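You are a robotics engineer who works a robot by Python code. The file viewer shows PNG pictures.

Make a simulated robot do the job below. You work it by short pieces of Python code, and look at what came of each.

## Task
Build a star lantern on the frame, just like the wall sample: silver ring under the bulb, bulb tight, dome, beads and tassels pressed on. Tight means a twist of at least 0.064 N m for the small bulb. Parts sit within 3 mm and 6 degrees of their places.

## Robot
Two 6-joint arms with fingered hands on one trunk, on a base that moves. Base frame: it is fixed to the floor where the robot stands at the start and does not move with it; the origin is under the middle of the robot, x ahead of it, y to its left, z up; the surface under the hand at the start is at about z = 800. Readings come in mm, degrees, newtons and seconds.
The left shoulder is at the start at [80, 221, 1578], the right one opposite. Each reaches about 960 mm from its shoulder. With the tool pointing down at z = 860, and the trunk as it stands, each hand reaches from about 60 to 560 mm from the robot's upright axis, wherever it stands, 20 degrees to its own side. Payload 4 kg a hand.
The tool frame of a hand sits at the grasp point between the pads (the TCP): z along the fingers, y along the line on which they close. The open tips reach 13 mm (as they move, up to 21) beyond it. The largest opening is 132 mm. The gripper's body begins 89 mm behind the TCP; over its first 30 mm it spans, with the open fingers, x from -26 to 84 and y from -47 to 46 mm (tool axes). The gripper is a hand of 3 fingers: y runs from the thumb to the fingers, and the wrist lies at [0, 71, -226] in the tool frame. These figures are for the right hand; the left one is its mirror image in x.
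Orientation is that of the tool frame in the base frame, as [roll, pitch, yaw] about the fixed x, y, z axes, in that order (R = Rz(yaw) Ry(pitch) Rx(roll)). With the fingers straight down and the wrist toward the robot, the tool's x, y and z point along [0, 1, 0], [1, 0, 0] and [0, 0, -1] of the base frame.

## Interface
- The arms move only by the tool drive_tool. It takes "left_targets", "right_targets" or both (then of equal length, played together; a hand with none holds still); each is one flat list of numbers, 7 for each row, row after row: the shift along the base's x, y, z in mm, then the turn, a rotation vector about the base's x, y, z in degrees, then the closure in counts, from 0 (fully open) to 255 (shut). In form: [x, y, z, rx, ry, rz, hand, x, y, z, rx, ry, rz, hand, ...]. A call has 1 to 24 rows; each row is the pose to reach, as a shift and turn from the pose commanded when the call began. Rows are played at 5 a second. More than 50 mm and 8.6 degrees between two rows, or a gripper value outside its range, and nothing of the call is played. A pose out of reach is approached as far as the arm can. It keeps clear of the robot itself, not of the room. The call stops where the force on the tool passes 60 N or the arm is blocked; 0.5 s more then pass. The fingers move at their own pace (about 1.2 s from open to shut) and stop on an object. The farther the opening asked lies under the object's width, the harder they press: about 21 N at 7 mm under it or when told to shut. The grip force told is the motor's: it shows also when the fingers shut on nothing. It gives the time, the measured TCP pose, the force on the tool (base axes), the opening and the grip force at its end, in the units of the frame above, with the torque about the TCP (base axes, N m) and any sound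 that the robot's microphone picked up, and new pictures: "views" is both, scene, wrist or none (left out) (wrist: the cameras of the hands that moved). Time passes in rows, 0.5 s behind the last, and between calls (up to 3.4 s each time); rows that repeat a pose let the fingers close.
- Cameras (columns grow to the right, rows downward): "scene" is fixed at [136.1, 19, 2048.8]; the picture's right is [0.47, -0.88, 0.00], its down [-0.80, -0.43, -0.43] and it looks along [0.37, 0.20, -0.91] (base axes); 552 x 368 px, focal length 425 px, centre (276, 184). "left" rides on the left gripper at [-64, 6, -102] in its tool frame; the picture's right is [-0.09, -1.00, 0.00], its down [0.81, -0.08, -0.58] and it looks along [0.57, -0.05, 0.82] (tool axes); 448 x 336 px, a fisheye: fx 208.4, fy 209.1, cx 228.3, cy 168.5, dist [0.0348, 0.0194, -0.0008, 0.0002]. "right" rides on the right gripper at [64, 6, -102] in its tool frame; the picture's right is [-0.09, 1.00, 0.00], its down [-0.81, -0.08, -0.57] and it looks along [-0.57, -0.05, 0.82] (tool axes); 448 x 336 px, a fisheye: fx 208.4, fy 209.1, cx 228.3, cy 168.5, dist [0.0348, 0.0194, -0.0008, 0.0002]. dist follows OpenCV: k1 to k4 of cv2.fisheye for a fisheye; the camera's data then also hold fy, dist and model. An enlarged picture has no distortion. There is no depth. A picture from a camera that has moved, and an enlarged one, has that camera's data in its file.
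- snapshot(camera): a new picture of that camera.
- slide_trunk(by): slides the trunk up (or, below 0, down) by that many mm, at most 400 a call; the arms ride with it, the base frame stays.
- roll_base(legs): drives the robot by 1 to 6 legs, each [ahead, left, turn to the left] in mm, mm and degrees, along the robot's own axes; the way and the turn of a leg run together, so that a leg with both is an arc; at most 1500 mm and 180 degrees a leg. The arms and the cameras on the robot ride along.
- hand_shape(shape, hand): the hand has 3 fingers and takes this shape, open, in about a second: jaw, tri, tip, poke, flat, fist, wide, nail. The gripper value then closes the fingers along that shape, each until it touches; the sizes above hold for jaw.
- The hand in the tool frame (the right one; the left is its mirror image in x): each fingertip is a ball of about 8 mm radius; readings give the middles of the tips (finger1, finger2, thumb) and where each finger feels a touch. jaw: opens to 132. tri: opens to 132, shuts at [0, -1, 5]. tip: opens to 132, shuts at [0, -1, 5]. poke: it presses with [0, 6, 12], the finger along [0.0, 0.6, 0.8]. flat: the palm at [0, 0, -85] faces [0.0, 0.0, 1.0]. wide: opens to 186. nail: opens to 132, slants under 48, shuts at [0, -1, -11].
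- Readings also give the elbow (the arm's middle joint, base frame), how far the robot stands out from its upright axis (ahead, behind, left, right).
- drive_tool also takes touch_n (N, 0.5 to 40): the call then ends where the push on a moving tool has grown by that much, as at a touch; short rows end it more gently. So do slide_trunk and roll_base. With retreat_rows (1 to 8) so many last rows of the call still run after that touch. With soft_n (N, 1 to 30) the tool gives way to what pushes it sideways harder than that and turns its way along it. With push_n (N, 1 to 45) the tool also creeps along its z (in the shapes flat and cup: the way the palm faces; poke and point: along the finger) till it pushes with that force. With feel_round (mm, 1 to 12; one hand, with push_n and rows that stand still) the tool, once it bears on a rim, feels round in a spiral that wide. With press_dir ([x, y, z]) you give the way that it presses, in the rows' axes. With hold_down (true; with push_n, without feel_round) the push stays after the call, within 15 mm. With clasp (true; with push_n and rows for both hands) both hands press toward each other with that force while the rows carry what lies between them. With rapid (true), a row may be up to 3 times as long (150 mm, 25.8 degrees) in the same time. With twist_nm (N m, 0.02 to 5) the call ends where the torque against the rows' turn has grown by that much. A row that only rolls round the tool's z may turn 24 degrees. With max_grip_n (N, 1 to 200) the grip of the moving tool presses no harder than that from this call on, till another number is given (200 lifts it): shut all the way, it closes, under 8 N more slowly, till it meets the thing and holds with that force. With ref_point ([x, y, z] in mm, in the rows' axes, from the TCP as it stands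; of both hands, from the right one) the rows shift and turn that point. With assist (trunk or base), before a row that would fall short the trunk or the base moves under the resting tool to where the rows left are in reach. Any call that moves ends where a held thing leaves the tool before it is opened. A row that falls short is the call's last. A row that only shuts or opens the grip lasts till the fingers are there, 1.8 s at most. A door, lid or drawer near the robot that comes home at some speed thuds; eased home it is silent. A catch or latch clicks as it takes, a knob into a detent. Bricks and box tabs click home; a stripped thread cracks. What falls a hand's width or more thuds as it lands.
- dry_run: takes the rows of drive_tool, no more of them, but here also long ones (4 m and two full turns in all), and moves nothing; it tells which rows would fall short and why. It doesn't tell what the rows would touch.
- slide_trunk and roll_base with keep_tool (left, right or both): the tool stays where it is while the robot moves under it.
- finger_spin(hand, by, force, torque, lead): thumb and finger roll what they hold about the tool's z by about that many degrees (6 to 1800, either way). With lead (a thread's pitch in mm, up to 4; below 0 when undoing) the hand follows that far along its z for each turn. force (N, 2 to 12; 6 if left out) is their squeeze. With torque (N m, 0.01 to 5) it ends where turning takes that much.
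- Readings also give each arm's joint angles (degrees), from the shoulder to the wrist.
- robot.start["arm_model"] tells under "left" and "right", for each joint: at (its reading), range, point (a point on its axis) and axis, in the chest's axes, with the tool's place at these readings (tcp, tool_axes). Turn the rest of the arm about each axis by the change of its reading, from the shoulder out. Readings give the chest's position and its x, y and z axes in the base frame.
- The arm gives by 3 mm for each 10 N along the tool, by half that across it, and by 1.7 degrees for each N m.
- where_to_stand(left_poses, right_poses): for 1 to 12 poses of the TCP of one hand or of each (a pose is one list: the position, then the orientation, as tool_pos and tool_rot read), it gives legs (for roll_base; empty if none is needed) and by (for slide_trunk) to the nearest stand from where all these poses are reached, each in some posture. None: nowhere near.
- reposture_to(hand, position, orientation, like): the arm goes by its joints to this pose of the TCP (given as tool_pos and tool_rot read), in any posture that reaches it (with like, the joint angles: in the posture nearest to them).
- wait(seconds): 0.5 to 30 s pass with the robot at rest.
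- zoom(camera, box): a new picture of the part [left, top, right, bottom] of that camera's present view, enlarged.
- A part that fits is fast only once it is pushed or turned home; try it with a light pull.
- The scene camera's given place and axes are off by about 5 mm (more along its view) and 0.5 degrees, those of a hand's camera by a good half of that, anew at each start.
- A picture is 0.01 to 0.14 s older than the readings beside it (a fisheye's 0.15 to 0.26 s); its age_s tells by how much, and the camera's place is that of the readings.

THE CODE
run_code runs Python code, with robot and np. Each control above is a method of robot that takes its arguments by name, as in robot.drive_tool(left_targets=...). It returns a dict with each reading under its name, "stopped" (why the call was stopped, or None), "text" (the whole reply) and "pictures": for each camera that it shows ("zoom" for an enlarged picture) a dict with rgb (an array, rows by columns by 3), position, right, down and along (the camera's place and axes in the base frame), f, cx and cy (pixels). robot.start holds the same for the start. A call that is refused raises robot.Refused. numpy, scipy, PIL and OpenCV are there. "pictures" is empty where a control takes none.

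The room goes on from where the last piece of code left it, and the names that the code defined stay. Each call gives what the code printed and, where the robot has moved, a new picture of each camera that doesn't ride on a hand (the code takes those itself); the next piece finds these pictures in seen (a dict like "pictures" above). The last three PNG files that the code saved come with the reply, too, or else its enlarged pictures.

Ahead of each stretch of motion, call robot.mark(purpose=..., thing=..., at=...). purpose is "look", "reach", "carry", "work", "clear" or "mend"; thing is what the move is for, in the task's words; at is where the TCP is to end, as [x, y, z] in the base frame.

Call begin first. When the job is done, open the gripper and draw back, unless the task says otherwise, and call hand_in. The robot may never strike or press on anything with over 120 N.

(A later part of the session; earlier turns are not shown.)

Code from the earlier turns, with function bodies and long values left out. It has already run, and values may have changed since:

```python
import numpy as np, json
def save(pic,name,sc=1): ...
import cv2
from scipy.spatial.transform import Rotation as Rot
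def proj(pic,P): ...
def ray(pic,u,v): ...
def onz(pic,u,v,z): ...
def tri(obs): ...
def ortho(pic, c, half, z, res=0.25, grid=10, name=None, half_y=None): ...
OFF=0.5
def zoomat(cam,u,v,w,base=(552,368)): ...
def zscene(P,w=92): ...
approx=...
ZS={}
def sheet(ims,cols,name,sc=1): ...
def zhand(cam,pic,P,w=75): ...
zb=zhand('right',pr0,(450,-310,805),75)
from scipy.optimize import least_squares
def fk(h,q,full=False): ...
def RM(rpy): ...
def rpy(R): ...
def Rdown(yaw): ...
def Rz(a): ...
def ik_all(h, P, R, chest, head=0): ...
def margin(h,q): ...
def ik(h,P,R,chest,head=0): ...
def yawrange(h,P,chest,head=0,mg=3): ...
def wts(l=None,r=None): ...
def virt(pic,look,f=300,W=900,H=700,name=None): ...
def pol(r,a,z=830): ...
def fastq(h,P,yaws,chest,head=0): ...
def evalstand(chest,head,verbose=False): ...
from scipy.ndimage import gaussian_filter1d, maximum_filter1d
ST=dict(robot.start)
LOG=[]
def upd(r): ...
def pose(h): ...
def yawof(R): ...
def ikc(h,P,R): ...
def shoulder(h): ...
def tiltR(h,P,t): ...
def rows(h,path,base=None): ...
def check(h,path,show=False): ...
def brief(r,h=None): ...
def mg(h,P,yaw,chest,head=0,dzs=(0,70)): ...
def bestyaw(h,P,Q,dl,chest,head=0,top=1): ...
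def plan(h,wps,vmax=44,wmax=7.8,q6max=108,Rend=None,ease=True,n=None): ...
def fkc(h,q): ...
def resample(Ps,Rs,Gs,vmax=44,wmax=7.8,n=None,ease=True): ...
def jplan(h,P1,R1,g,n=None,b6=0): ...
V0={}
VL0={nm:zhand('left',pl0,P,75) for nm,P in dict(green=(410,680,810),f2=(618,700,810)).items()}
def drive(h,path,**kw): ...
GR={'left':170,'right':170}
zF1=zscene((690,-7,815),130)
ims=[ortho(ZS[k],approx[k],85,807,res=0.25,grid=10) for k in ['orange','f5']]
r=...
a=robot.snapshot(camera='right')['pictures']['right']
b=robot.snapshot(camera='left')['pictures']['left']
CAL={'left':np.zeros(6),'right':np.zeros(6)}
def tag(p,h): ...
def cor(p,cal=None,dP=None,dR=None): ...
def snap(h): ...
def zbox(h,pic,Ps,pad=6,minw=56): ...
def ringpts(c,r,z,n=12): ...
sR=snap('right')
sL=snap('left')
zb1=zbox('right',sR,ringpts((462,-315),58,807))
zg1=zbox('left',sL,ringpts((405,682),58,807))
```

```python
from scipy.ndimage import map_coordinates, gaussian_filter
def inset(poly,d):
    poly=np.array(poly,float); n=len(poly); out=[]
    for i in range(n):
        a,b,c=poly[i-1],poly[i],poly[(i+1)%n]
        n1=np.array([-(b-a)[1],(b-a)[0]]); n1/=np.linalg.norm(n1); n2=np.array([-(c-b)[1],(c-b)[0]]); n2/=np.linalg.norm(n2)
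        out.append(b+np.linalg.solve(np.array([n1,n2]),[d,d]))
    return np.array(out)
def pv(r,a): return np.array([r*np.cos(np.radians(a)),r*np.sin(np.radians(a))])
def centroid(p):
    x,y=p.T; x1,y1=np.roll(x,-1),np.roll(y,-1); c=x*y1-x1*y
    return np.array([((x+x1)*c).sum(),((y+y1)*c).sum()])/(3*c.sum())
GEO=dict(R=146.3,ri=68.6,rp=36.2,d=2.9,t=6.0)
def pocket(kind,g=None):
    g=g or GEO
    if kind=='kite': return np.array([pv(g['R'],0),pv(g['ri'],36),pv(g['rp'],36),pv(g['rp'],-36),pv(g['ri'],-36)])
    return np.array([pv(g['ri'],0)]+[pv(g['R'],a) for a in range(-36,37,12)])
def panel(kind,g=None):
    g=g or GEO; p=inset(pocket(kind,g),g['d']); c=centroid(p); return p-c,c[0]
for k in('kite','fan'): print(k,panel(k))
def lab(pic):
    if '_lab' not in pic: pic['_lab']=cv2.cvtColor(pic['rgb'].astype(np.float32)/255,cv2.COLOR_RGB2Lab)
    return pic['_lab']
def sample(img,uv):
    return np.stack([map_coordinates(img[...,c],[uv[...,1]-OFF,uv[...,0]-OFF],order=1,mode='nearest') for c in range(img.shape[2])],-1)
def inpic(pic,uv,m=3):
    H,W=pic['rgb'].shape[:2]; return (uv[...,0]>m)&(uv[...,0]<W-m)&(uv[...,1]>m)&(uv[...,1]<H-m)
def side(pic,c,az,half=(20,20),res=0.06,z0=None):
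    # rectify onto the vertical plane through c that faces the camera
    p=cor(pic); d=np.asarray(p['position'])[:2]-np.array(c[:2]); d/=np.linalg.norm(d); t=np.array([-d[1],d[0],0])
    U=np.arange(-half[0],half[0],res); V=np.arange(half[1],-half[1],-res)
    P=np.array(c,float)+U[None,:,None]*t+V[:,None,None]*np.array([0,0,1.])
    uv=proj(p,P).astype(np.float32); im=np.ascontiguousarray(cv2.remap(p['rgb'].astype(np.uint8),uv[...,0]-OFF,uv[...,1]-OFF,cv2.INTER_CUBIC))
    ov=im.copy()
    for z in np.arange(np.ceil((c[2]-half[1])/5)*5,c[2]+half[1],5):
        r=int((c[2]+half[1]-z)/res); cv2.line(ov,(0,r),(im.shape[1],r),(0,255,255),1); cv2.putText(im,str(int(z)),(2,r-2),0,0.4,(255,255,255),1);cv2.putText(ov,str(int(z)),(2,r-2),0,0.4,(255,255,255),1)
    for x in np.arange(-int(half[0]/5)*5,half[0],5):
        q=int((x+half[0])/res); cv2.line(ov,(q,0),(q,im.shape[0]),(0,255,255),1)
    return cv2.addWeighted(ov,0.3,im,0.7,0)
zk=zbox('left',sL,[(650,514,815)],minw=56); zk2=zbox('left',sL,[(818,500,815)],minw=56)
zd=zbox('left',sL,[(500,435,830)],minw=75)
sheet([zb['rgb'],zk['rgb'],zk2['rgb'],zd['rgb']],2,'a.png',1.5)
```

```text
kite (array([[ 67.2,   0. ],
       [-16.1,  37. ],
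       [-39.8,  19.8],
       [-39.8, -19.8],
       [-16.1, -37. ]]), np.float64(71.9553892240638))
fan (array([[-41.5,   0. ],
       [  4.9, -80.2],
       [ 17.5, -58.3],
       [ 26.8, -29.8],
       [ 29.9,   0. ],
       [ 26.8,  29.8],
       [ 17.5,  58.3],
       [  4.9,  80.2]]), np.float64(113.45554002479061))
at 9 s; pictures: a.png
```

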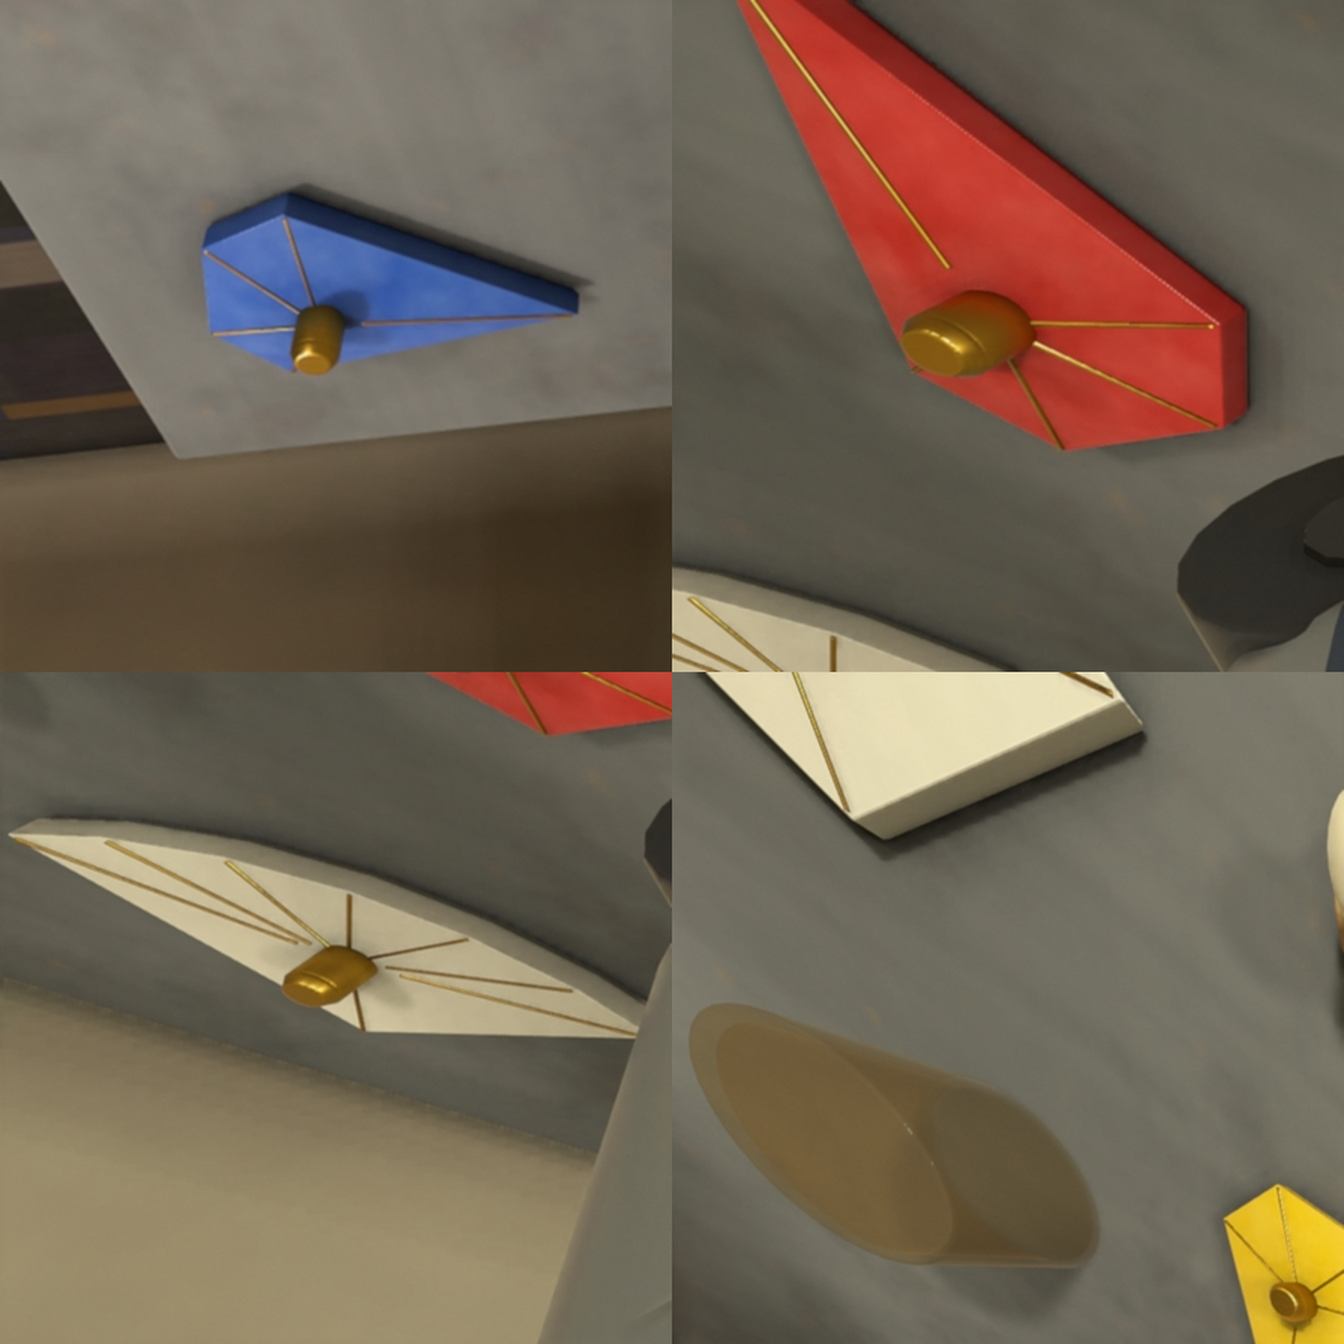

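```python
def T3(ps,X):
    # ps = x,y,z,theta[,tiltx,tilty]
    R=Rz(ps[3])
    if len(ps)>4: R=Rot.from_rotvec(np.radians([ps[4],ps[5],0])).as_matrix()@R
    return np.asarray(X)@R.T+np.array(ps[:3])
def search(pic,pc,P,Nrm,rng,mode='edge',wt=(0.7,1,1),minq=2.0,sig=0.25,pol_=None):
    """P (n,3) model points, Nrm (n,3) in-plane normals; returns offset (mm), ok, measured uv"""
    step=0.1; s=np.arange(-rng-1.5,rng+1.5001,step)
    Tn=np.cross(Nrm,[0,0,1.]); img=lab(pic)*np.array(wt,np.float32)
    prof=0
    for dt in(-0.6,0,0.6):
        uv=proj(pc,P[:,None,:]+s[None,:,None]*Nrm[:,None,:]+dt*Tn[:,None,:]); prof=prof+sample(img,uv)/3
    ok=inpic(pic,uv).all(1)
    if mode=='edge':
        g=gaussian_filter1d(prof,sig/step,axis=1,order=1)/step
        q=np.linalg.norm(g,axis=2) if pol_ is None else g@np.array(pol_)
    else:
        q=np.linalg.norm(gaussian_filter1d(prof,0.3/step,axis=1)-0.5*(np.roll(prof,11,1)+np.roll(prof,-11,1)),axis=2)-0.5*np.linalg.norm(np.roll(prof,11,1)-np.roll(prof,-11,1),axis=2)
    q=np.where(np.abs(s)[None]<=rng,q,-1e3); i=q.argmax(1); a=np.arange(len(P))
    qm=q[a,i]; l=q[a,np.maximum(i-1,0)]; r=q[a,np.minimum(i+1,len(s)-1)]
    ok&=(qm>minq)&(l>-100)&(r>-100)
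    off=s[i]+np.where(ok,0.5*step*(l-r)/np.minimum(l-2*qm+r,-1e-9),0)
    return off,ok,proj(pc,P+off[:,None]*Nrm),prof,s
KN={'kite':np.array([-1.7,0]),'fan':np.array([0,0.])}
def panel_feats(kind,ps,cam,poly=None):
    poly=panel(kind)[0] if poly is None else poly; F=[]; n=len(poly)
    camo=Rz(-ps[3])@(np.asarray(cam)-np.array(ps[:3]))
    for i in range(n):
        a,b=poly[i],poly[(i+1)%n]; L=np.linalg.norm(b-a); nr=np.array([(b-a)[1],-(b-a)[0]])/L
        for u in np.linspace(3/L,1-3/L,max(int(L/3),3)):
            p=a+(b-a)*u; vis=nr@(camo[:2]-p)>0
            F.append((i,u,1 if vis else 0,nr[0],nr[1]))
    return np.array(F)
def feat_pts(poly,F,t):
    i=F[:,0].astype(int); a=poly[i]; b=poly[(i+1)%len(poly)]; p=a+(b-a)*F[:,1:2]
    return np.c_[p,-t*F[:,2]],np.c_[F[:,3:5],np.zeros(len(F))]
def resid(pc,P,N,uv):
    # distance (mm) in the edge's plane between the measured pixel and the model edge
    Tn=np.cross(N,[0,0,1.]); u0=proj(pc,P); un=proj(pc,P+0.5*N)-u0; ut=proj(pc,P+0.5*Tn)-u0
    nn=np.stack([-ut[:,1],ut[:,0]],1); nn/=np.linalg.norm(nn,axis=1)[:,None]
    k=(un*nn).sum(1)*2
    return ((uv-u0)*nn).sum(1)/k
def panel_obs(pic,kind,ps,rng,toponly=False):
    pc=cor(pic); poly=panel(kind)[0]; F=panel_feats(kind,ps,pc['position'])
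    if toponly: F=F[F[:,2]==0]
    X,N=feat_pts(poly,F,GEO['t']); P=T3(ps,X); Nw=N@Rz(ps[3]).T
    off,ok,uv,prof,s=search(pic,pc,P,Nw,rng)
    # the top face just inside must have the panel's colour
    Xi=X-3.0*N; Xi[:,2]=0; ci=sample(lab(pic),proj(pc,T3(ps,Xi)+off[:,None]*Nw*0.7))
    g=ok&inpic(pic,proj(pc,T3(ps,Xi)))
    if g.sum()>5:
        if kind=='kite':
            ch=np.hypot(ci[:,1],ci[:,2]); ref=np.median(ci[g&(ch>=np.percentile(ch[g],50))],0)
            cs=(ci[:,1:]@ref[1:])/np.maximum(ch*np.hypot(*ref[1:]),1e-6); ok&=(cs>0.95)&(ch>0.55*np.hypot(*ref[1:]))
        else:
            ok&=ci[:,0]>0.75*np.percentile(ci[g,0],75)
    return F[ok],uv[ok]
def fit_panel(pics,kind,ps,free=(0,1,3),rngs=(4,2,1,0.7),toponly=False):
    ps=np.array(ps,float); poly=panel(kind)[0]; free=list(free)
    for rng in rngs:
        ob=[(cor(p),)+panel_obs(p,kind,ps,rng,toponly) for p in pics]
        def f(v):
            q=ps.copy(); q[free]=v; out=[]
            for pc,F,uv in ob:
                if len(F)==0: continue
                X,N=feat_pts(poly,F,GEO['t']); out.append(resid(pc,T3(q,X),N@Rz(q[3]).T,uv))
            return np.concatenate(out)
        s=least_squares(f,ps[free],loss='cauchy',f_scale=max(0.15,rng/6)); ps[free]=s.x
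    r=f(s.x); return ps,(len(r),round(float(np.median(np.abs(r))),2))
def draw(im,c,half,res,pc,z,curves,col=(255,0,255),half_y=None):
    o=np.asarray(pc['position'])
    for C in curves:
        C=np.asarray(C,float); Q=o+(C-o)*((z-o[2])/(C[:,2]-o[2]))[:,None]
        pts=np.stack([(c[1]+(half_y or half)-Q[:,1])/res-0.5,(c[0]+half-Q[:,0])/res-0.5],1)
        cv2.polylines(im,[np.round(pts*16).astype(np.int32)],False,col,1,cv2.LINE_AA,4)
    return im
def panel_curves(kind,ps):
    p=panel(kind)[0]; p=np.r_[p,p[:1]]
    k=ringpts(KN[kind],7.5,0,24); k=np.r_[k,k[:1]]
    return [T3(ps,np.c_[p,np.zeros(len(p))]),T3(ps,k)]
def showfit(pic,kind,ps,half=None,res=0.22):
    half=half or (75 if kind=='kite' else 88); c=ps[:2]; pc=cor(pic)
    return draw(ortho(pc,c,half,ps[2],res=res,grid=0),c,half,res,pc,ps[2],panel_curves(kind,ps))
GEO['t']=7
pb,q=fit_panel([zb1],'kite',[446,-298.5,806,-10.6],free=(0,1,2,3)); print(pb,q)
pg,q=fit_panel([zg1],'kite',[406.5,684,812,-166],free=(0,1,2,3)); print(pg,q)
po,q=fit_panel([ZS['orange']],'kite',[680,277,807,16.6],free=(0,1,3)); print(po,q)
pf,q=fit_panel([ZS['f5']],'fan',[798,-247,807,100],free=(0,1,3)); print(pf,q)
sheet([showfit(zb1,'kite',pb),showfit(zg1,'kite',pg),showfit(ZS['orange'],'kite',po),showfit(ZS['f5'],'fan',pf,res=0.26)],2,'a.png')
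```

```text
[ 448.5 -297.6  806.9  -10.3] (77, 0.08)
[ 400.4  680.6  813.6 -166.2] (87, 0.08)
[680.4 275.6 807.   16.9] (90, 0.08)
[ 797.2 -246.8  807.   100.9] (65, 0.12)
at 9 s; pictures: a.png
```

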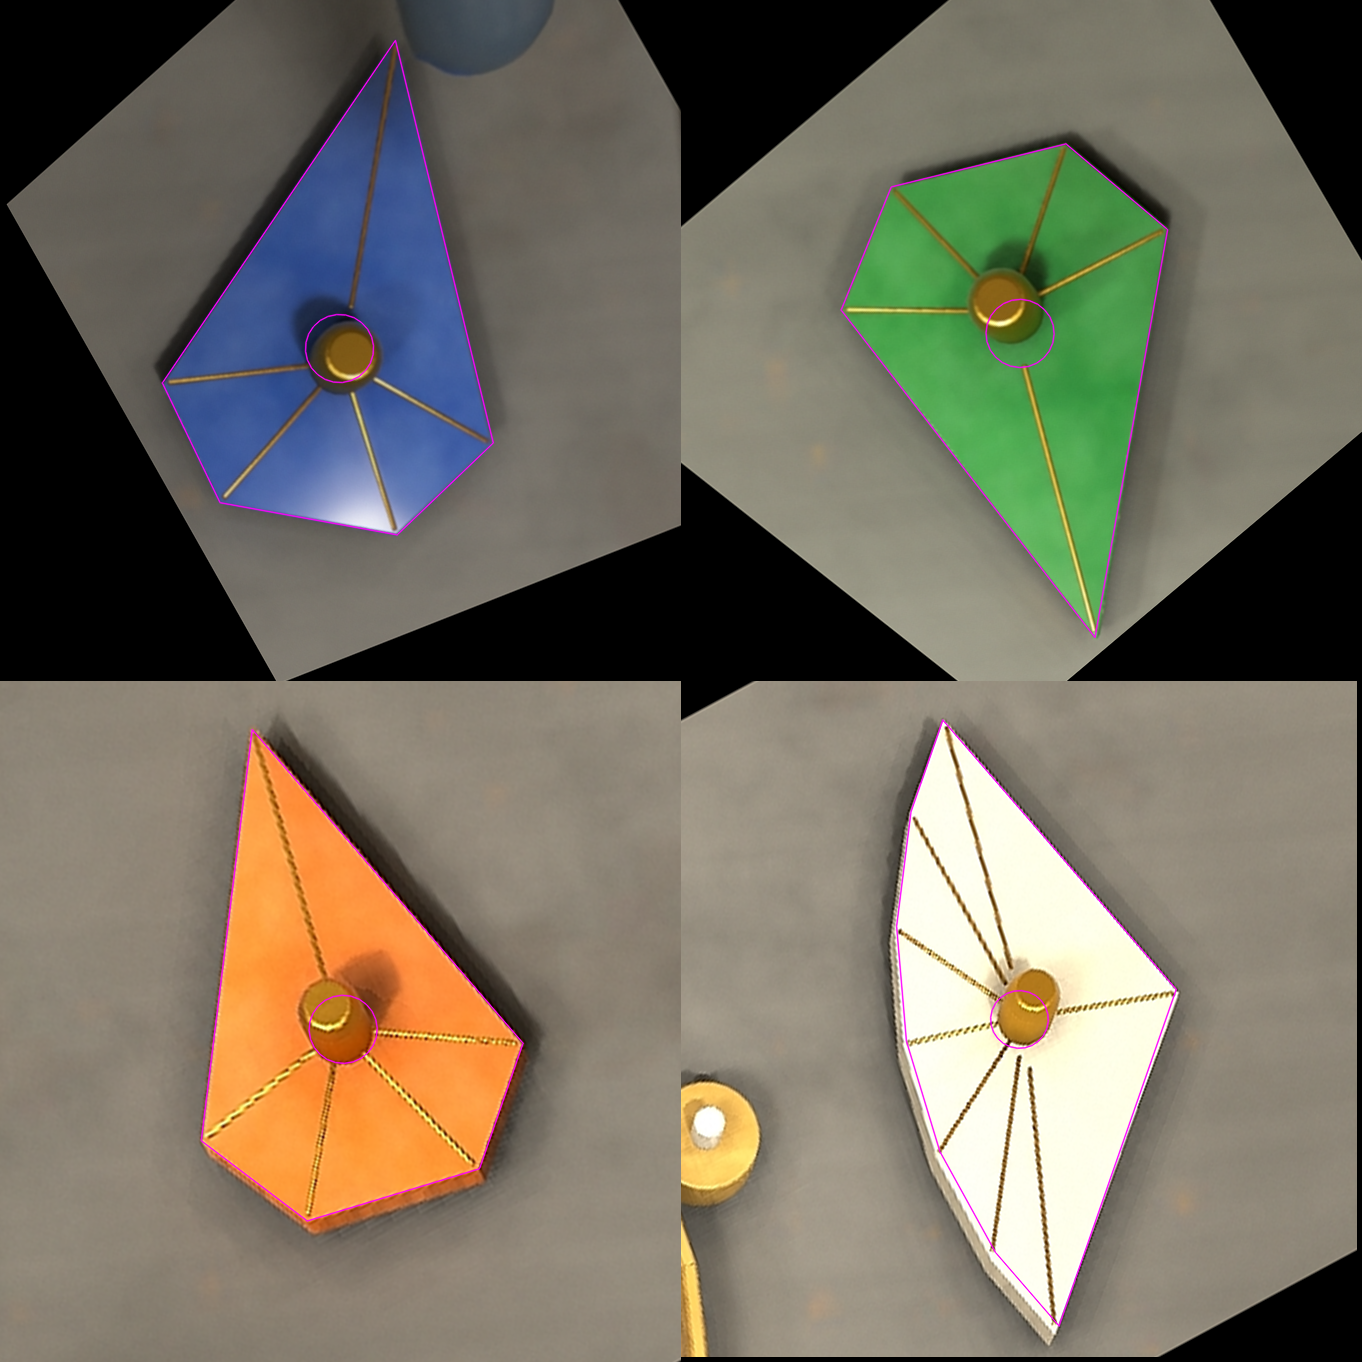

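```python
init={'green':('kite',[415,676,807,-166]),'yellow':('kite',[473,553,807,5]),'red':('kite',[655,500,807,-130]),'orange':('kite',[680.4,275.6,807,16.9]),'blue':('kite',[459.5,-313,807,-10.6]),
'f1':('fan',[398,390,807,195]),'f2':('fan',[611,696,807,180]),'f3':('fan',[733,700,807,178]),'f4':('fan',[826,485,807,185]),'f5':('fan',[797.2,-246.8,807,100.9])}
def coarse(pic,kind,ps,R=12,A=12):
    # colour-mask search for a start value
    pc=cor(pic); half=110; res=0.5; im=ortho(pc,ps[:2],half,ps[2]-2,res=res,grid=0); L=cv2.cvtColor(im.astype(np.float32)/255,cv2.COLOR_RGB2Lab)
    poly=panel(kind)[0]; n=im.shape[0]
    def msk(th,sc=1):
        p=(poly*sc)@Rz(th)[:2,:2].T; m=np.zeros((n,n),np.uint8); cv2.fillPoly(m,[np.round(np.c_[(half-p[:,1])/res,(half-p[:,0])/res]).astype(np.int32)],1); return m
    ref=np.median(L[(msk(ps[3],0.7)>0)&(im.sum(2)>0)],0)
    if kind=='kite': M=(np.linalg.norm((L-ref)*[0.3,1,1],axis=2)<0.45*np.hypot(*ref[1:])).astype(np.float32)
    else: M=((L[...,0]>ref[0]-12)&(np.linalg.norm((L-ref)[...,1:],axis=2)<14)).astype(np.float32)
    best=None; k=int(R/res)
    for th in ps[3]+np.arange(-A,A+.1,1.):
        m=msk(th).astype(np.float32); t=(2*m-cv2.dilate(m,np.ones((13,13))))[k:-k,k:-k]
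        sc=cv2.matchTemplate(M,t,cv2.TM_CCORR); _,v,_,loc=cv2.minMaxLoc(sc)
        if best is None or v>best[0]: best=(v,[ps[0]-(loc[1]-k)*res,ps[1]-(loc[0]-k)*res,ps[2],th])
    return np.array(best[1])
PS={}
for k,(kind,ps) in init.items():
    p=coarse(ZS[k],kind,ps); PS[k],q=fit_panel([ZS[k]],kind,p,rngs=(2.5,1.5,1.5)); print(k,PS[k],q)
# fan shape: free R, ri, d, t
names=['f1','f2','f3','f4','f5']
FANP=np.array([68.6,146.3,146.3,2.9,7.])
def fanpoly(v):
    pk=np.array([pv(v[0],0)]+[pv(v[1] if abs(a)==36 else v[2],a) for a in range(-36,37,12)]); return inset(pk,v[3])-[113.46,0]
ob=[(ZS[k],)+panel_obs(ZS[k],'fan',PS[k],2.0) for k in names]
def f(v):
    poly=fanpoly([68.6,v[0],v[1],2.9]); out=[]
    for j,(pc,F,uv) in enumerate(ob):
        q=[v[3+3*j],v[4+3*j],807,v[5+3*j]]; X,N=feat_pts(poly,F,v[2]); out.append(resid(pc,T3(q,X),N@Rz(q[3]).T,uv))
    return np.concatenate(out)
v0=np.r_[146.3,146.3,7,np.concatenate([PS[k][[0,1,3]] for k in names])]
s=least_squares(f,v0,loss='cauchy',f_scale=0.3); print(np.round(s.x[:3],2).tolist(),np.median(np.abs(s.fun)))
E=np.concatenate([o[1] for o in ob])
for i in range(8): print(i,[np.round(np.median(s.fun[(E[:,0]==i)&(E[:,2]==b)]),2) if ((E[:,0]==i)&(E[:,2]==b)).any() else None for b in(0,1)])
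```

```text
green [ 414.1  671.3  807.  -166.1] (82, 0.14)
yellow [475.5 546.6 807.    8. ] (74, 0.09)
red [ 650.3  495.2  807.  -131.2] (84, 0.08)
orange [680.5 275.6 807.   16.8] (83, 0.1)
blue [ 459.1 -312.5  807.   -10.7] (83, 0.1)
f1 [399.1 384.6 807.  200.7] (104, 0.12)
f2 [610.8 691.8 807.  182. ] (110, 0.16)
f3 [729.5 698.3 807.  176.1] (109, 0.16)
f4 [823.2 482.3 807.  188. ] (108, 0.25)
f5 [ 797.5 -247.3  807.   101.4] (106, 0.35)
[146.81, 146.93, 6.72] 0.11195941227259378
0 [np.float64(-0.02), None]
1 [np.float64(0.05), np.float64(-0.21)]
2 [None, np.float64(-0.03)]
3 [None, np.float64(0.05)]
4 [None, np.float64(0.04)]
5 [None, np.float64(-0.07)]
6 [None, np.float64(-0.12)]
7 [np.float64(-0.0), None]
at 9 s; pictures: none, as the robot has not moved
```

```python
def panel(kind,g=None):
    if kind=='kite': return inset(pocket('kite'),GEO['d'])-[71.96,0],71.96
    return fanpoly([68.6,146.8,146.9,2.9]),113.46
def fit_knob(pic,kind,ps,k0=(0,0),rngs=(3,1.5,0.8)):
    pc=cor(pic); poly=panel(kind)[0]; k=np.array(k0,float)
    us=np.linspace(0.3,0.8,8); V=np.repeat(poly,len(us),0); U=np.tile(us,len(poly))[:,None]
    def pts(k):
        X=k+(V-k)*U; d=(V-k)/np.linalg.norm(V-k,axis=1)[:,None]
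        return T3(ps,np.c_[X,np.full(len(X),0.3)]),np.c_[-d[:,1],d[:,0],0*d[:,0]]@Rz(ps[3]).T
    for rng in rngs:
        P,N=pts(k); off,ok,uv,_,_=search(pic,pc,P,N,rng,mode='line',minq=3)
        s=least_squares(lambda v:resid(pc,*[a[ok] for a in pts(v)],uv[ok]),k,loss='cauchy',f_scale=rng/5); k=s.x
    return k,(int(ok.sum()),round(float(np.median(np.abs(s.fun))),2))
KNOB={}; KIND={k:v[0] for k,v in init.items()}
ims=[]
for k in init:
    PS[k],_=fit_panel([ZS[k]],KIND[k],PS[k],rngs=(1.5,1))
    KNOB[k],q=fit_knob(ZS[k],KIND[k],PS[k],(-3,0) if KIND[k]=='kite' else (0,0),rngs=(4,2.5,1.5,0.8)); print(k,PS[k],KNOB[k],q)
    c=T3(PS[k],[[*KNOB[k],0]])[0]; im=ortho(ZS[k],c,25,807,res=0.2,grid=0); rp=ringpts(c,7.5,807,24)
    ims.append(draw(im,c,25,0.2,ZS[k],807,[np.r_[rp,rp[:1]]]))
sheet(ims,5,'a.png')
print(fit_knob(zb1,'kite',pb,KNOB['blue']),fit_knob(zg1,'kite',pg,KNOB['green']))
```

```text
green [ 414.1  671.2  807.  -166.2] [-8.7 -4.4] (38, 0.16)
yellow [475.5 546.7 807.    7.9] [-3.1  3.2] (40, 0.08)
red [ 650.3  495.1  807.  -131.1] [-10.4  -0.1] (39, 0.08)
orange [680.4 275.6 807.   16.8] [-2.   0.7] (40, 0.07)
blue [ 459.1 -312.5  807.   -10.7] [-3.1 -1.4] (40, 0.05)
f1 [399.2 385.  807.  200.9] [-1.3 -0.6] (64, 0.07)
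f2 [611.2 692.  807.  181.9] [-1.3 -1. ] (64, 0.06)
f3 [729.9 698.4 807.  176. ] [-1.5 -1.2] (64, 0.07)
f4 [823.6 482.4 807.  187.9] [-2.  -0.8] (63, 0.05)
f5 [ 796.8 -247.1  807.   100.7] [-0.8 -0.2] (64, 0.15)
(array([-4.7, -1. ]), (40, 0.06)) (array([-7.1, -1.1]), (40, 0.08))
at 9 s; pictures: a.png
```

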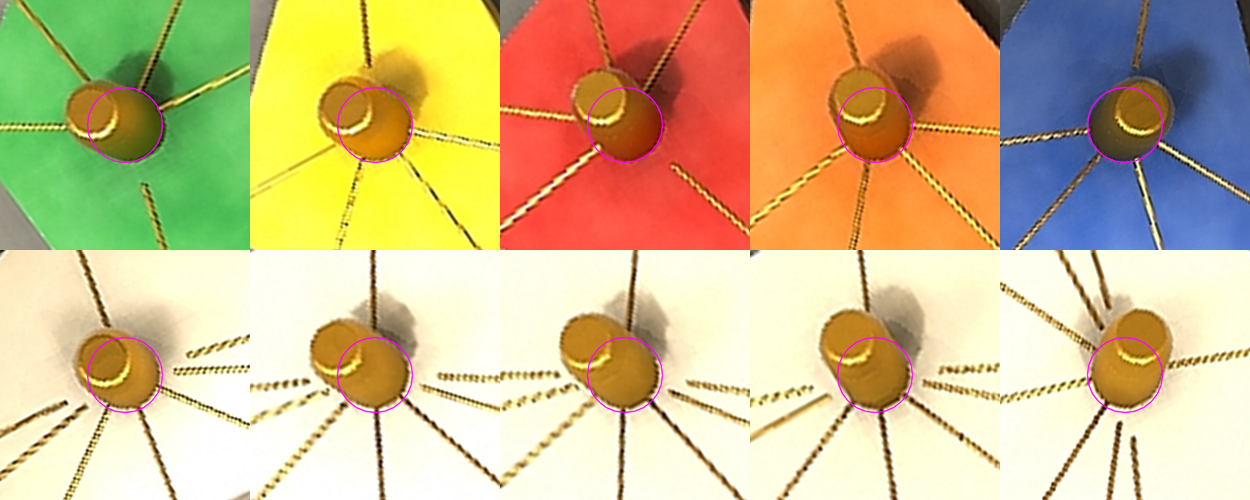

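```python
def tipsW(h,tips=None):
    P,R=pose(h); return np.array(tips if tips is not None else ST[h+'_fingertips'])@R.T+P
def sphere_curve(pc,c,r):
    o=np.asarray(pc['position']); d=c-o; D=np.linalg.norm(d); d/=D
    a=np.cross(d,[0.3,0.5,0.8]); a/=np.linalg.norm(a); b=np.cross(d,a); t=np.linspace(0,2*np.pi,48)
    return c-d*r*r/D+r*np.sqrt(1-r*r/D/D)*(np.outer(np.cos(t),a)+np.outer(np.sin(t),b))
def overlay(pic,curves,sc=2,col=(255,0,255)):
    pc=cor(pic); im=cv2.resize(pic['rgb'].astype(np.uint8),None,fx=sc,fy=sc,interpolation=cv2.INTER_CUBIC)
    for C in curves:
        uv=proj(pc,C)*sc-0.5; cv2.polylines(im,[np.round(uv*16).astype(np.int32)],False,col,1,cv2.LINE_AA,4)
    return im
TZ={}; ims=[]
for h,s in(('left',sL),('right',sR)):
    W=tipsW(h,[[12,30,5],[-12,30,5],[0,-30.7,4]]); z=zbox(h,s,W,pad=28); TZ[h]=z
    ims.append(overlay(z,[sphere_curve(cor(z),c,8) for c in W],1.7))
sheet(ims,2,'a.png')
```

```text
at 9 s; pictures: a.png
```

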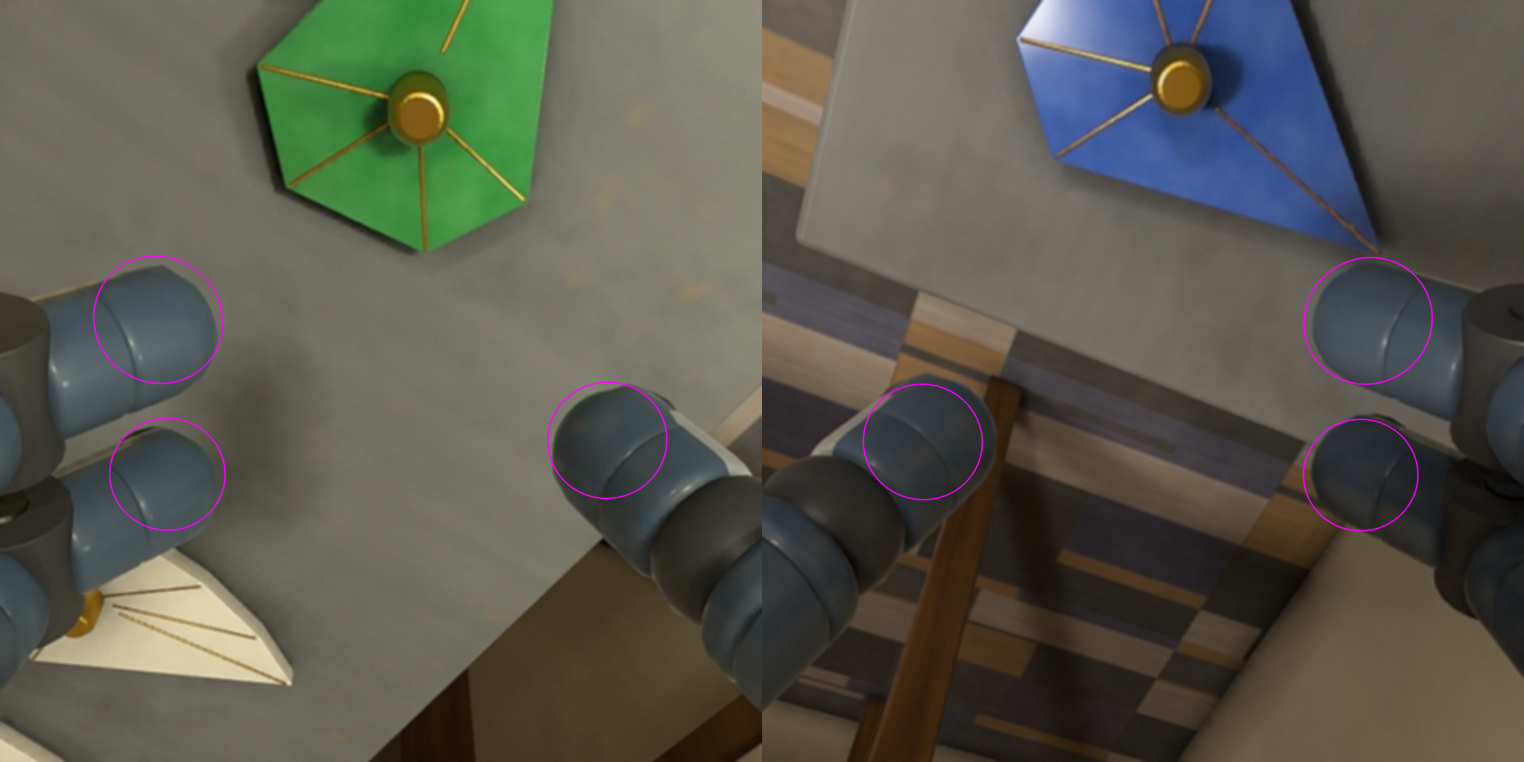

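```python
np.set_printoptions(precision=2)
def extr(p): 
    R=p['tR']; return R.T@(np.asarray(p['position'])-p['tP']), R.T@np.asarray(p['along'])*100
def tag0(p,h):
    p=dict(p); p['h']=h; p['tP']=np.array(robot.start[h+'_tool_pos']); p['tR']=RM(robot.start[h+'_tool_rot']); return p
V0={k:tag0(v,'right') for k,v in V0.items()}; VL0={k:tag0(v,'left') for k,v in VL0.items()}
print(extr(V0['c']),extr(zb1)); print(extr(VL0['green']),extr(zg1))
KN={'kite':np.array([-5.8,0]),'fan':np.array([-0.6,0.])}
APEX={'kite':8.3,'fan':2.0}
def ty(yaw): return np.array([np.sin(np.radians(yaw)),-np.cos(np.radians(yaw)),0])
def knobW(kind,ps): return T3(ps,[[*KN[kind],APEX[kind]]])[0]
K=knobW('kite',pb); print(K)
T=K-2.35*ty(125); 
robot.mark(purpose='reach',thing='blue panel',at=[T[0],T[1],826])
p=plan('right',[(T[0],T[1],856,125,180)],vmax=30); print(check('right',p))
r=drive('right',p); brief(r,'right')
sR=snap('right'); zb2=zbox('right',sR,T3(pb,np.c_[panel('kite')[0],np.zeros(5)]))
print(extr(zb2))
pb2,q=fit_panel([zb2],'kite',pb,free=(0,1,2,3)); print(pb,pb2,q)
sheet([overlay(zb2,panel_curves('kite',pb2),1.6)],1,'a.png')
```

```text
(array([  64.15,    5.92, -101.44]), array([-57.17,  -5.42,  81.87])) (array([  64.14,    6.81, -102.75]), array([-57.23,  -5.44,  81.83]))
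(array([ -65.17,    4.94, -102.1 ]), array([57.31, -5.32, 81.77])) (array([ -65.68,    5.02, -103.58]), array([57.4 , -5.33, 81.71]))
[ 442.79 -296.52  815.19]
n=4 margin=15.2 maxdq=4.1 maxtilt=0
right pos [442.8, -297.4, 857.7] rot [179.9, 0.1, 124.9] F [0.0, 0.8, -0.3] T [0.0, -0.02, -0.02] w 38.8 gf 0.0
  | right joints allow a turn about the tool's z of: [40.0, 0.0]
(array([  63.7 ,    7.18, -100.9 ]), array([-57.15,  -5.54,  81.87]))
[ 448.49 -297.56  806.89  -10.29] [ 448.91 -298.08  802.42  -10.5 ] (54, 0.04)
at 11 s; pictures: scene, a.png
```

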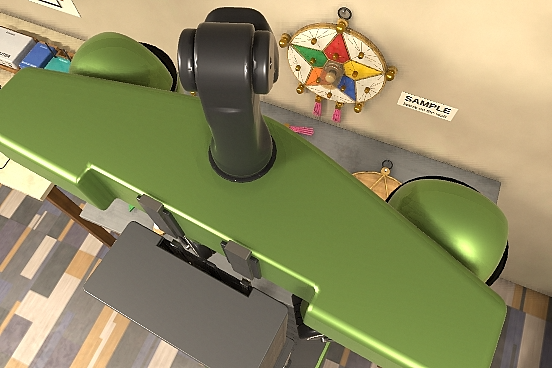

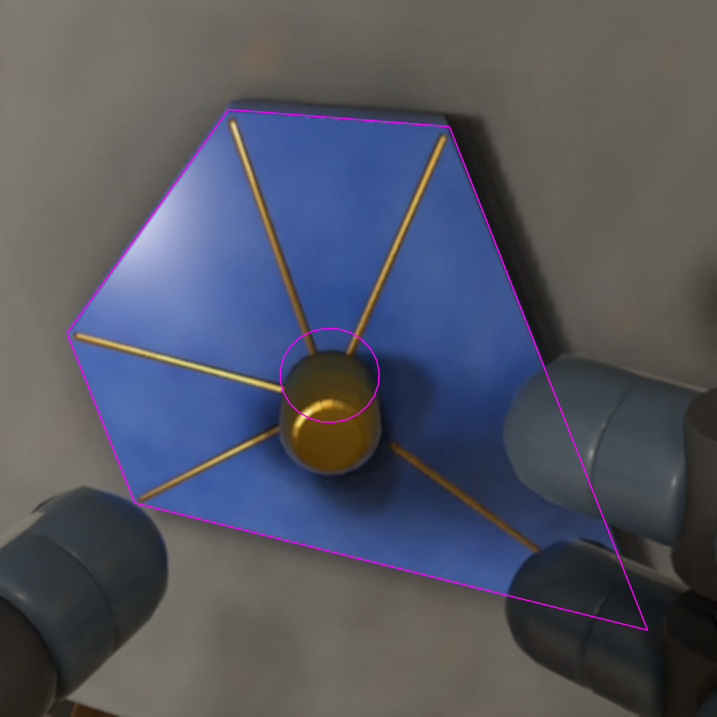

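```python
print(zb2['age_s'],zb2['position'],sR['position'])
s2=robot.snapshot(camera='right'); print(s2['text'])
sR=snap('right'); zb3=zbox('right',sR,T3(pb,np.c_[panel('kite')[0],np.zeros(5)]))
print(zb3['age_s'],zb3['position'])
pb3,q=fit_panel([zb3],'kite',pb,free=(0,1,2,3)); print(pb,pb2,pb3,q)
```

```text
0.245 [ 412.  -241.   958.5] [ 412.  -241.   958.5]
taken
0.245 [ 412.  -241.   958.5]
[ 448.49 -297.56  806.89  -10.29] [ 448.91 -298.08  802.42  -10.5 ] [ 448.91 -298.08  802.43  -10.53] (55, 0.04)
at 11 s; pictures: 129_zoom.png
```

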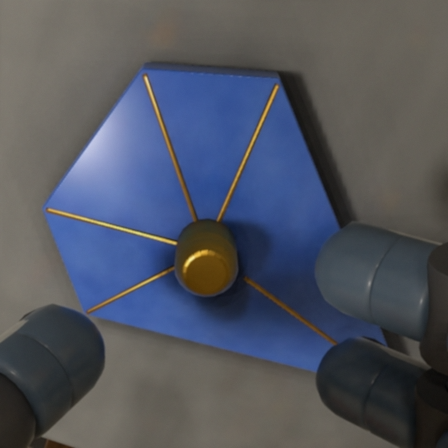

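```python
print([l['t'] for l in LOG])
r=upd(robot.wait(seconds=0.5)); brief(r,'right'); print(r['t'])
sR=snap('right'); zb3=zbox('right',sR,T3(pb,np.c_[panel('kite')[0],np.zeros(5)]))
print(zb3['age_s'],zb3['position'],zb1['position'])
pb3,q=fit_panel([zb3],'kite',pb,free=(0,1,2,3)); print(pb,pb2,pb3,q)
sheet([overlay(zb3,panel_curves('kite',pb3),1.6),overlay(zb1,panel_curves('kite',pb),1.6)],2,'a.png')
```

```text
[4.7, 7.7, 9.4, 10.8]
right pos [442.4, -297.6, 857.5] rot [179.9, 0.1, 124.9] F [0.1, 0.3, -0.8] T [0.01, -0.04, 0.0] w 38.8 gf 0.1
  | left_mean force: [0.06, 0.31, 0.07]
  | right_mean force: [-0.2, -0.03, -0.18]
11.3
0.222 [ 411.5 -241.2  958.3] [ 415.1 -263.3 1044.8]
[ 448.49 -297.56  806.89  -10.29] [ 448.91 -298.08  802.42  -10.5 ] [ 448.37 -299.53  806.31  -10.58] (60, 0.04)
at 11 s; pictures: scene, a.png
```

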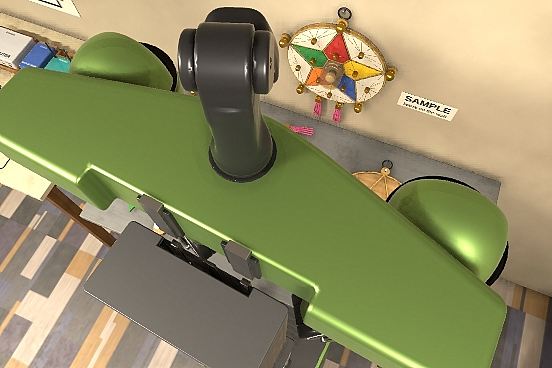

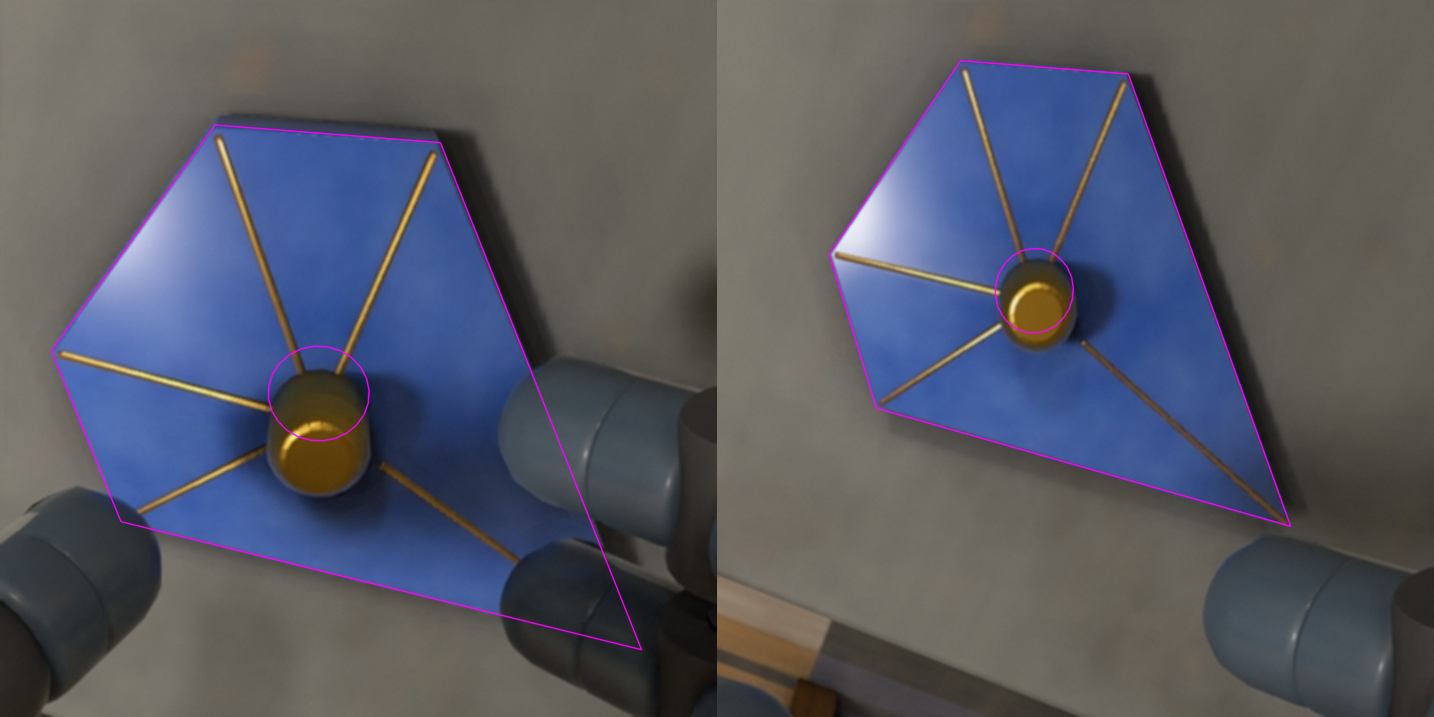

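```python
def camR(p): return np.array([p['right'],p['down'],p['along']],float).T
def orth(M): u,_,v=np.linalg.svd(M); return u@v
EXT={}
EXT['right']=(np.array([64,6.2,-102.]),orth(sum(p['tR'].T@camR(p) for p in(V0['c'],zb1,zb2,zb3))))
Mx=np.diag([-1,1,1.]); EXT['left']=(np.array([-64,6.2,-102.]),Mx@EXT['right'][1]@np.diag([-1,1,1.]))
print(EXT['left'][1].T, (zg1['tR'].T@camR(zg1)).T)
def tag(p,h):
    p=dict(p); p['h']=h; R=orth(camR(p)@EXT[h][1].T); p['tR']=R; p['tP']=np.asarray(p['position'],float)-R@EXT[h][0]; return p
V0={k:tag(v,'right') for k,v in V0.items()}; VL0={k:tag(v,'left') for k,v in VL0.items()}
zb1,zb3,zg1,sR,sL=tag(zb1,'right'),tag(zb3,'right'),tag(zg1,'left'),tag(sR,'right'),tag(sL,'left')
CUR={'right':(sR['tP'],sR['tR']),'left':(sL['tP'],sL['tR'])}
print(CUR['right'][0],rpy(CUR['right'][1]),CUR['left'][0],rpy(CUR['left'][1]))
def meas(h): return np.array(ST[h+'_tool_pos'],float),RM(ST[h+'_tool_rot'])
def pose(h): return CUR[h][0].copy(),CUR[h][1].copy()
def snap(h):
    p=tag(robot.snapshot(camera=h)['pictures'][h],h); CUR[h]=(p['tP'],p['tR']); return p
def drive(h,path,settle=0,**kw):
    path=list(path)+[path[-1]]*settle; r=None
    while path:
        if len(path)<=24: part,path=path,[]
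        else:
            k=len(path)//2; part,path=path[:k],path[k:]
        r=upd(robot.drive_tool(**{h+'_targets':rows(h,part)},**kw)); GR[h]=float(np.clip(round(part[-1][2]),0,255))
        if r['stopped'] or 'push_n' in kw or 'soft_n' in kw: CUR[h]=meas(h)
        else: CUR[h]=(np.array(part[-1][0],float),part[-1][1])
        if r['stopped']: break
    return r
def line(h,P1,R1=None,g=None,step=10,n=None):
    P0,R0=pose(h); R1=R0 if R1 is None else R1; g1=GR[h] if g is None else g; P1=np.array(P1,float)
    rv=Rot.from_matrix(R1@R0.T).as_rotvec()
    n=n or max(int(np.ceil(np.linalg.norm(P1-P0)/step)),int(np.ceil(np.degrees(np.linalg.norm(rv))/7)),1)
    return [(P0+(P1-P0)*a,Rot.from_rotvec(rv*a).as_matrix()@R0,GR[h]+(g1-GR[h])*a) for a in np.arange(1,n+1)/n]
def grip(h,g,n=1,**kw):
    P,R=pose(h); return drive(h,[(P,R,g)]*n,**kw)
K=knobW('kite',pb3); T=K-2.35*ty(125); T[2]=826; print(T)
r=drive('right',line('right',T,Rdown(125),step=8),touch_n=4); brief(r,'right')
if not r['stopped']:
    r=grip('right',255,3); brief(r,'right'); print(r['right_fingertips'])
sR=snap('right'); print(CUR['right'][0],rpy(CUR['right'][1]))
zb4=zbox('right',sR,T3(pb,np.c_[panel('kite')[0],np.zeros(5)]))
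pb4,q=fit_panel([zb4],'kite',pb3,free=(0,1,2,3)); print(pb4,q)
sheet([overlay(zb4,panel_curves('kite',pb4),1.6)],1,'a.png')
```

```text
[[-0.09 -1.   -0.  ]
 [ 0.82 -0.08 -0.57]
 [ 0.57 -0.05  0.82]] [[-0.09 -1.   -0.  ]
 [ 0.81 -0.08 -0.58]
 [ 0.57 -0.05  0.82]]
[ 443.23 -297.27  856.38] [179.94   0.08 124.92] [419.27 686.23 945.65] [179.74  -0.15  34.84]
[ 440.75 -299.81  826.  ]
right pos [439.2, -298.6, 827.3] rot [179.8, 0.2, 124.9] F [-0.2, 0.6, 2.0] T [0.01, -0.1, 0.02] w 38.8 gf 0.1
  | right_touch: [-, [-16.6, 27.6, 15.7], -]
  | right joints allow a turn about the tool's z of: [50.0, -10.0]
right pos [440.1, -299.9, 828.7] rot [179.8, 0.5, 125.1] F [2.2, 1.6, 8.1] T [0.02, -0.15, 0.03] w 8.0 gf 0.1
  | left_mean force: [0.11, -0.05, -0.19]
  | right_mean force: [0.39, 0.57, 5.21]
  | right_touch: [[6.7, 6.2, 14.9], [-15.7, 15.8, 14.6], [0.3, -11.1, 5.7]]
  | right joints allow a turn about the tool's z of: [50.0, -10.0]
[[11.8, 7.1, 5.7], [-12.5, 15.1, 5.3], [0.1, -17.4, 5.3]]
[ 440.18 -299.26  829.24] [179.72   0.5  125.13]
[ 445.22 -301.35  807.25  -11.09] (48, 0.05)
at 15 s; pictures: scene, a.png
```

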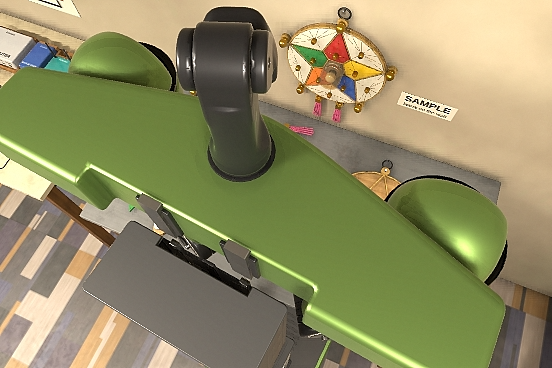

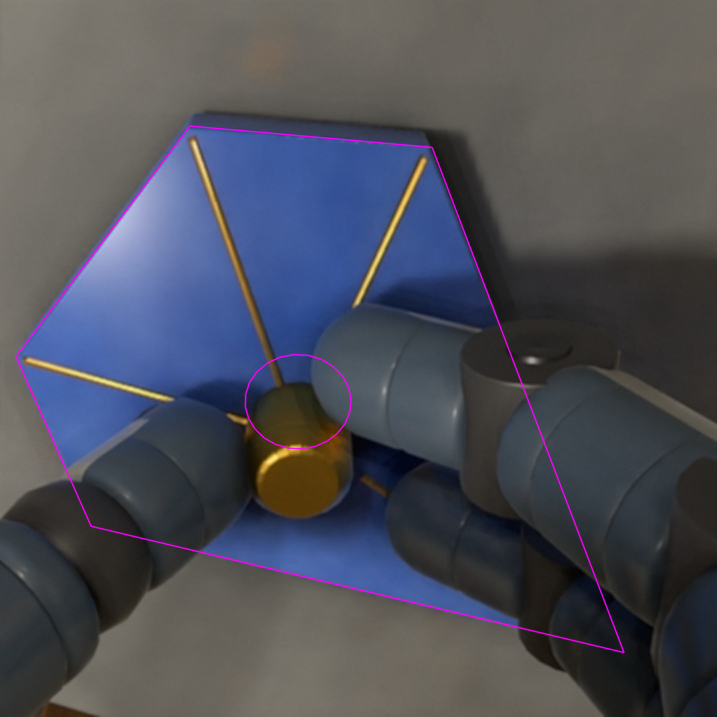

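```python
robot.mark(purpose='mend',thing='blue panel',at=[440.5,-299.5,831])
P,R=pose('right')
r=drive('right',[(P+[0,0,4.8],R,255)]*4); brief(r,'right'); print(r['right_fingertips'])
sR=snap('right'); print(CUR['right'][0],rpy(CUR['right'][1]))
zb4=zbox('right',sR,T3(pb,np.c_[panel('kite')[0],np.zeros(5)]))
pb4,q=fit_panel([zb4],'kite',pb4,free=(0,1,2,3)); print(pb4,q)
sheet([overlay(zb4,panel_curves('kite',pb4),1.6)],1,'a.png')
```

```text
right pos [437.2, -299.8, 830.9] rot [-179.8, -0.1, 125.1] F [-0.1, 0.1, 0.4] T [-0.02, -0.01, -0.03] w 5.4 gf 15.1
  | left_mean force: [-0.06, -0.04, -0.07]
  | right_mean force: [-0.18, -0.12, 0.51]
  | right_touch: [[6.5, 0.0, 2.3], [-6.1, 4.5, 5.5], [-1.0, -6.1, 3.1]]
  | right joints allow a turn about the tool's z of: [50.0, -10.0]
[[11.7, -1.3, 3.2], [-12.1, 7.1, 4.5], [0.4, -12.9, 2.9]]
[ 438.32 -300.46  831.25] [-179.92   -0.05  125.06]
[ 443.22 -304.54  815.69  -16.55] (24, 0.02)
at 16 s; pictures: scene, a.png
```

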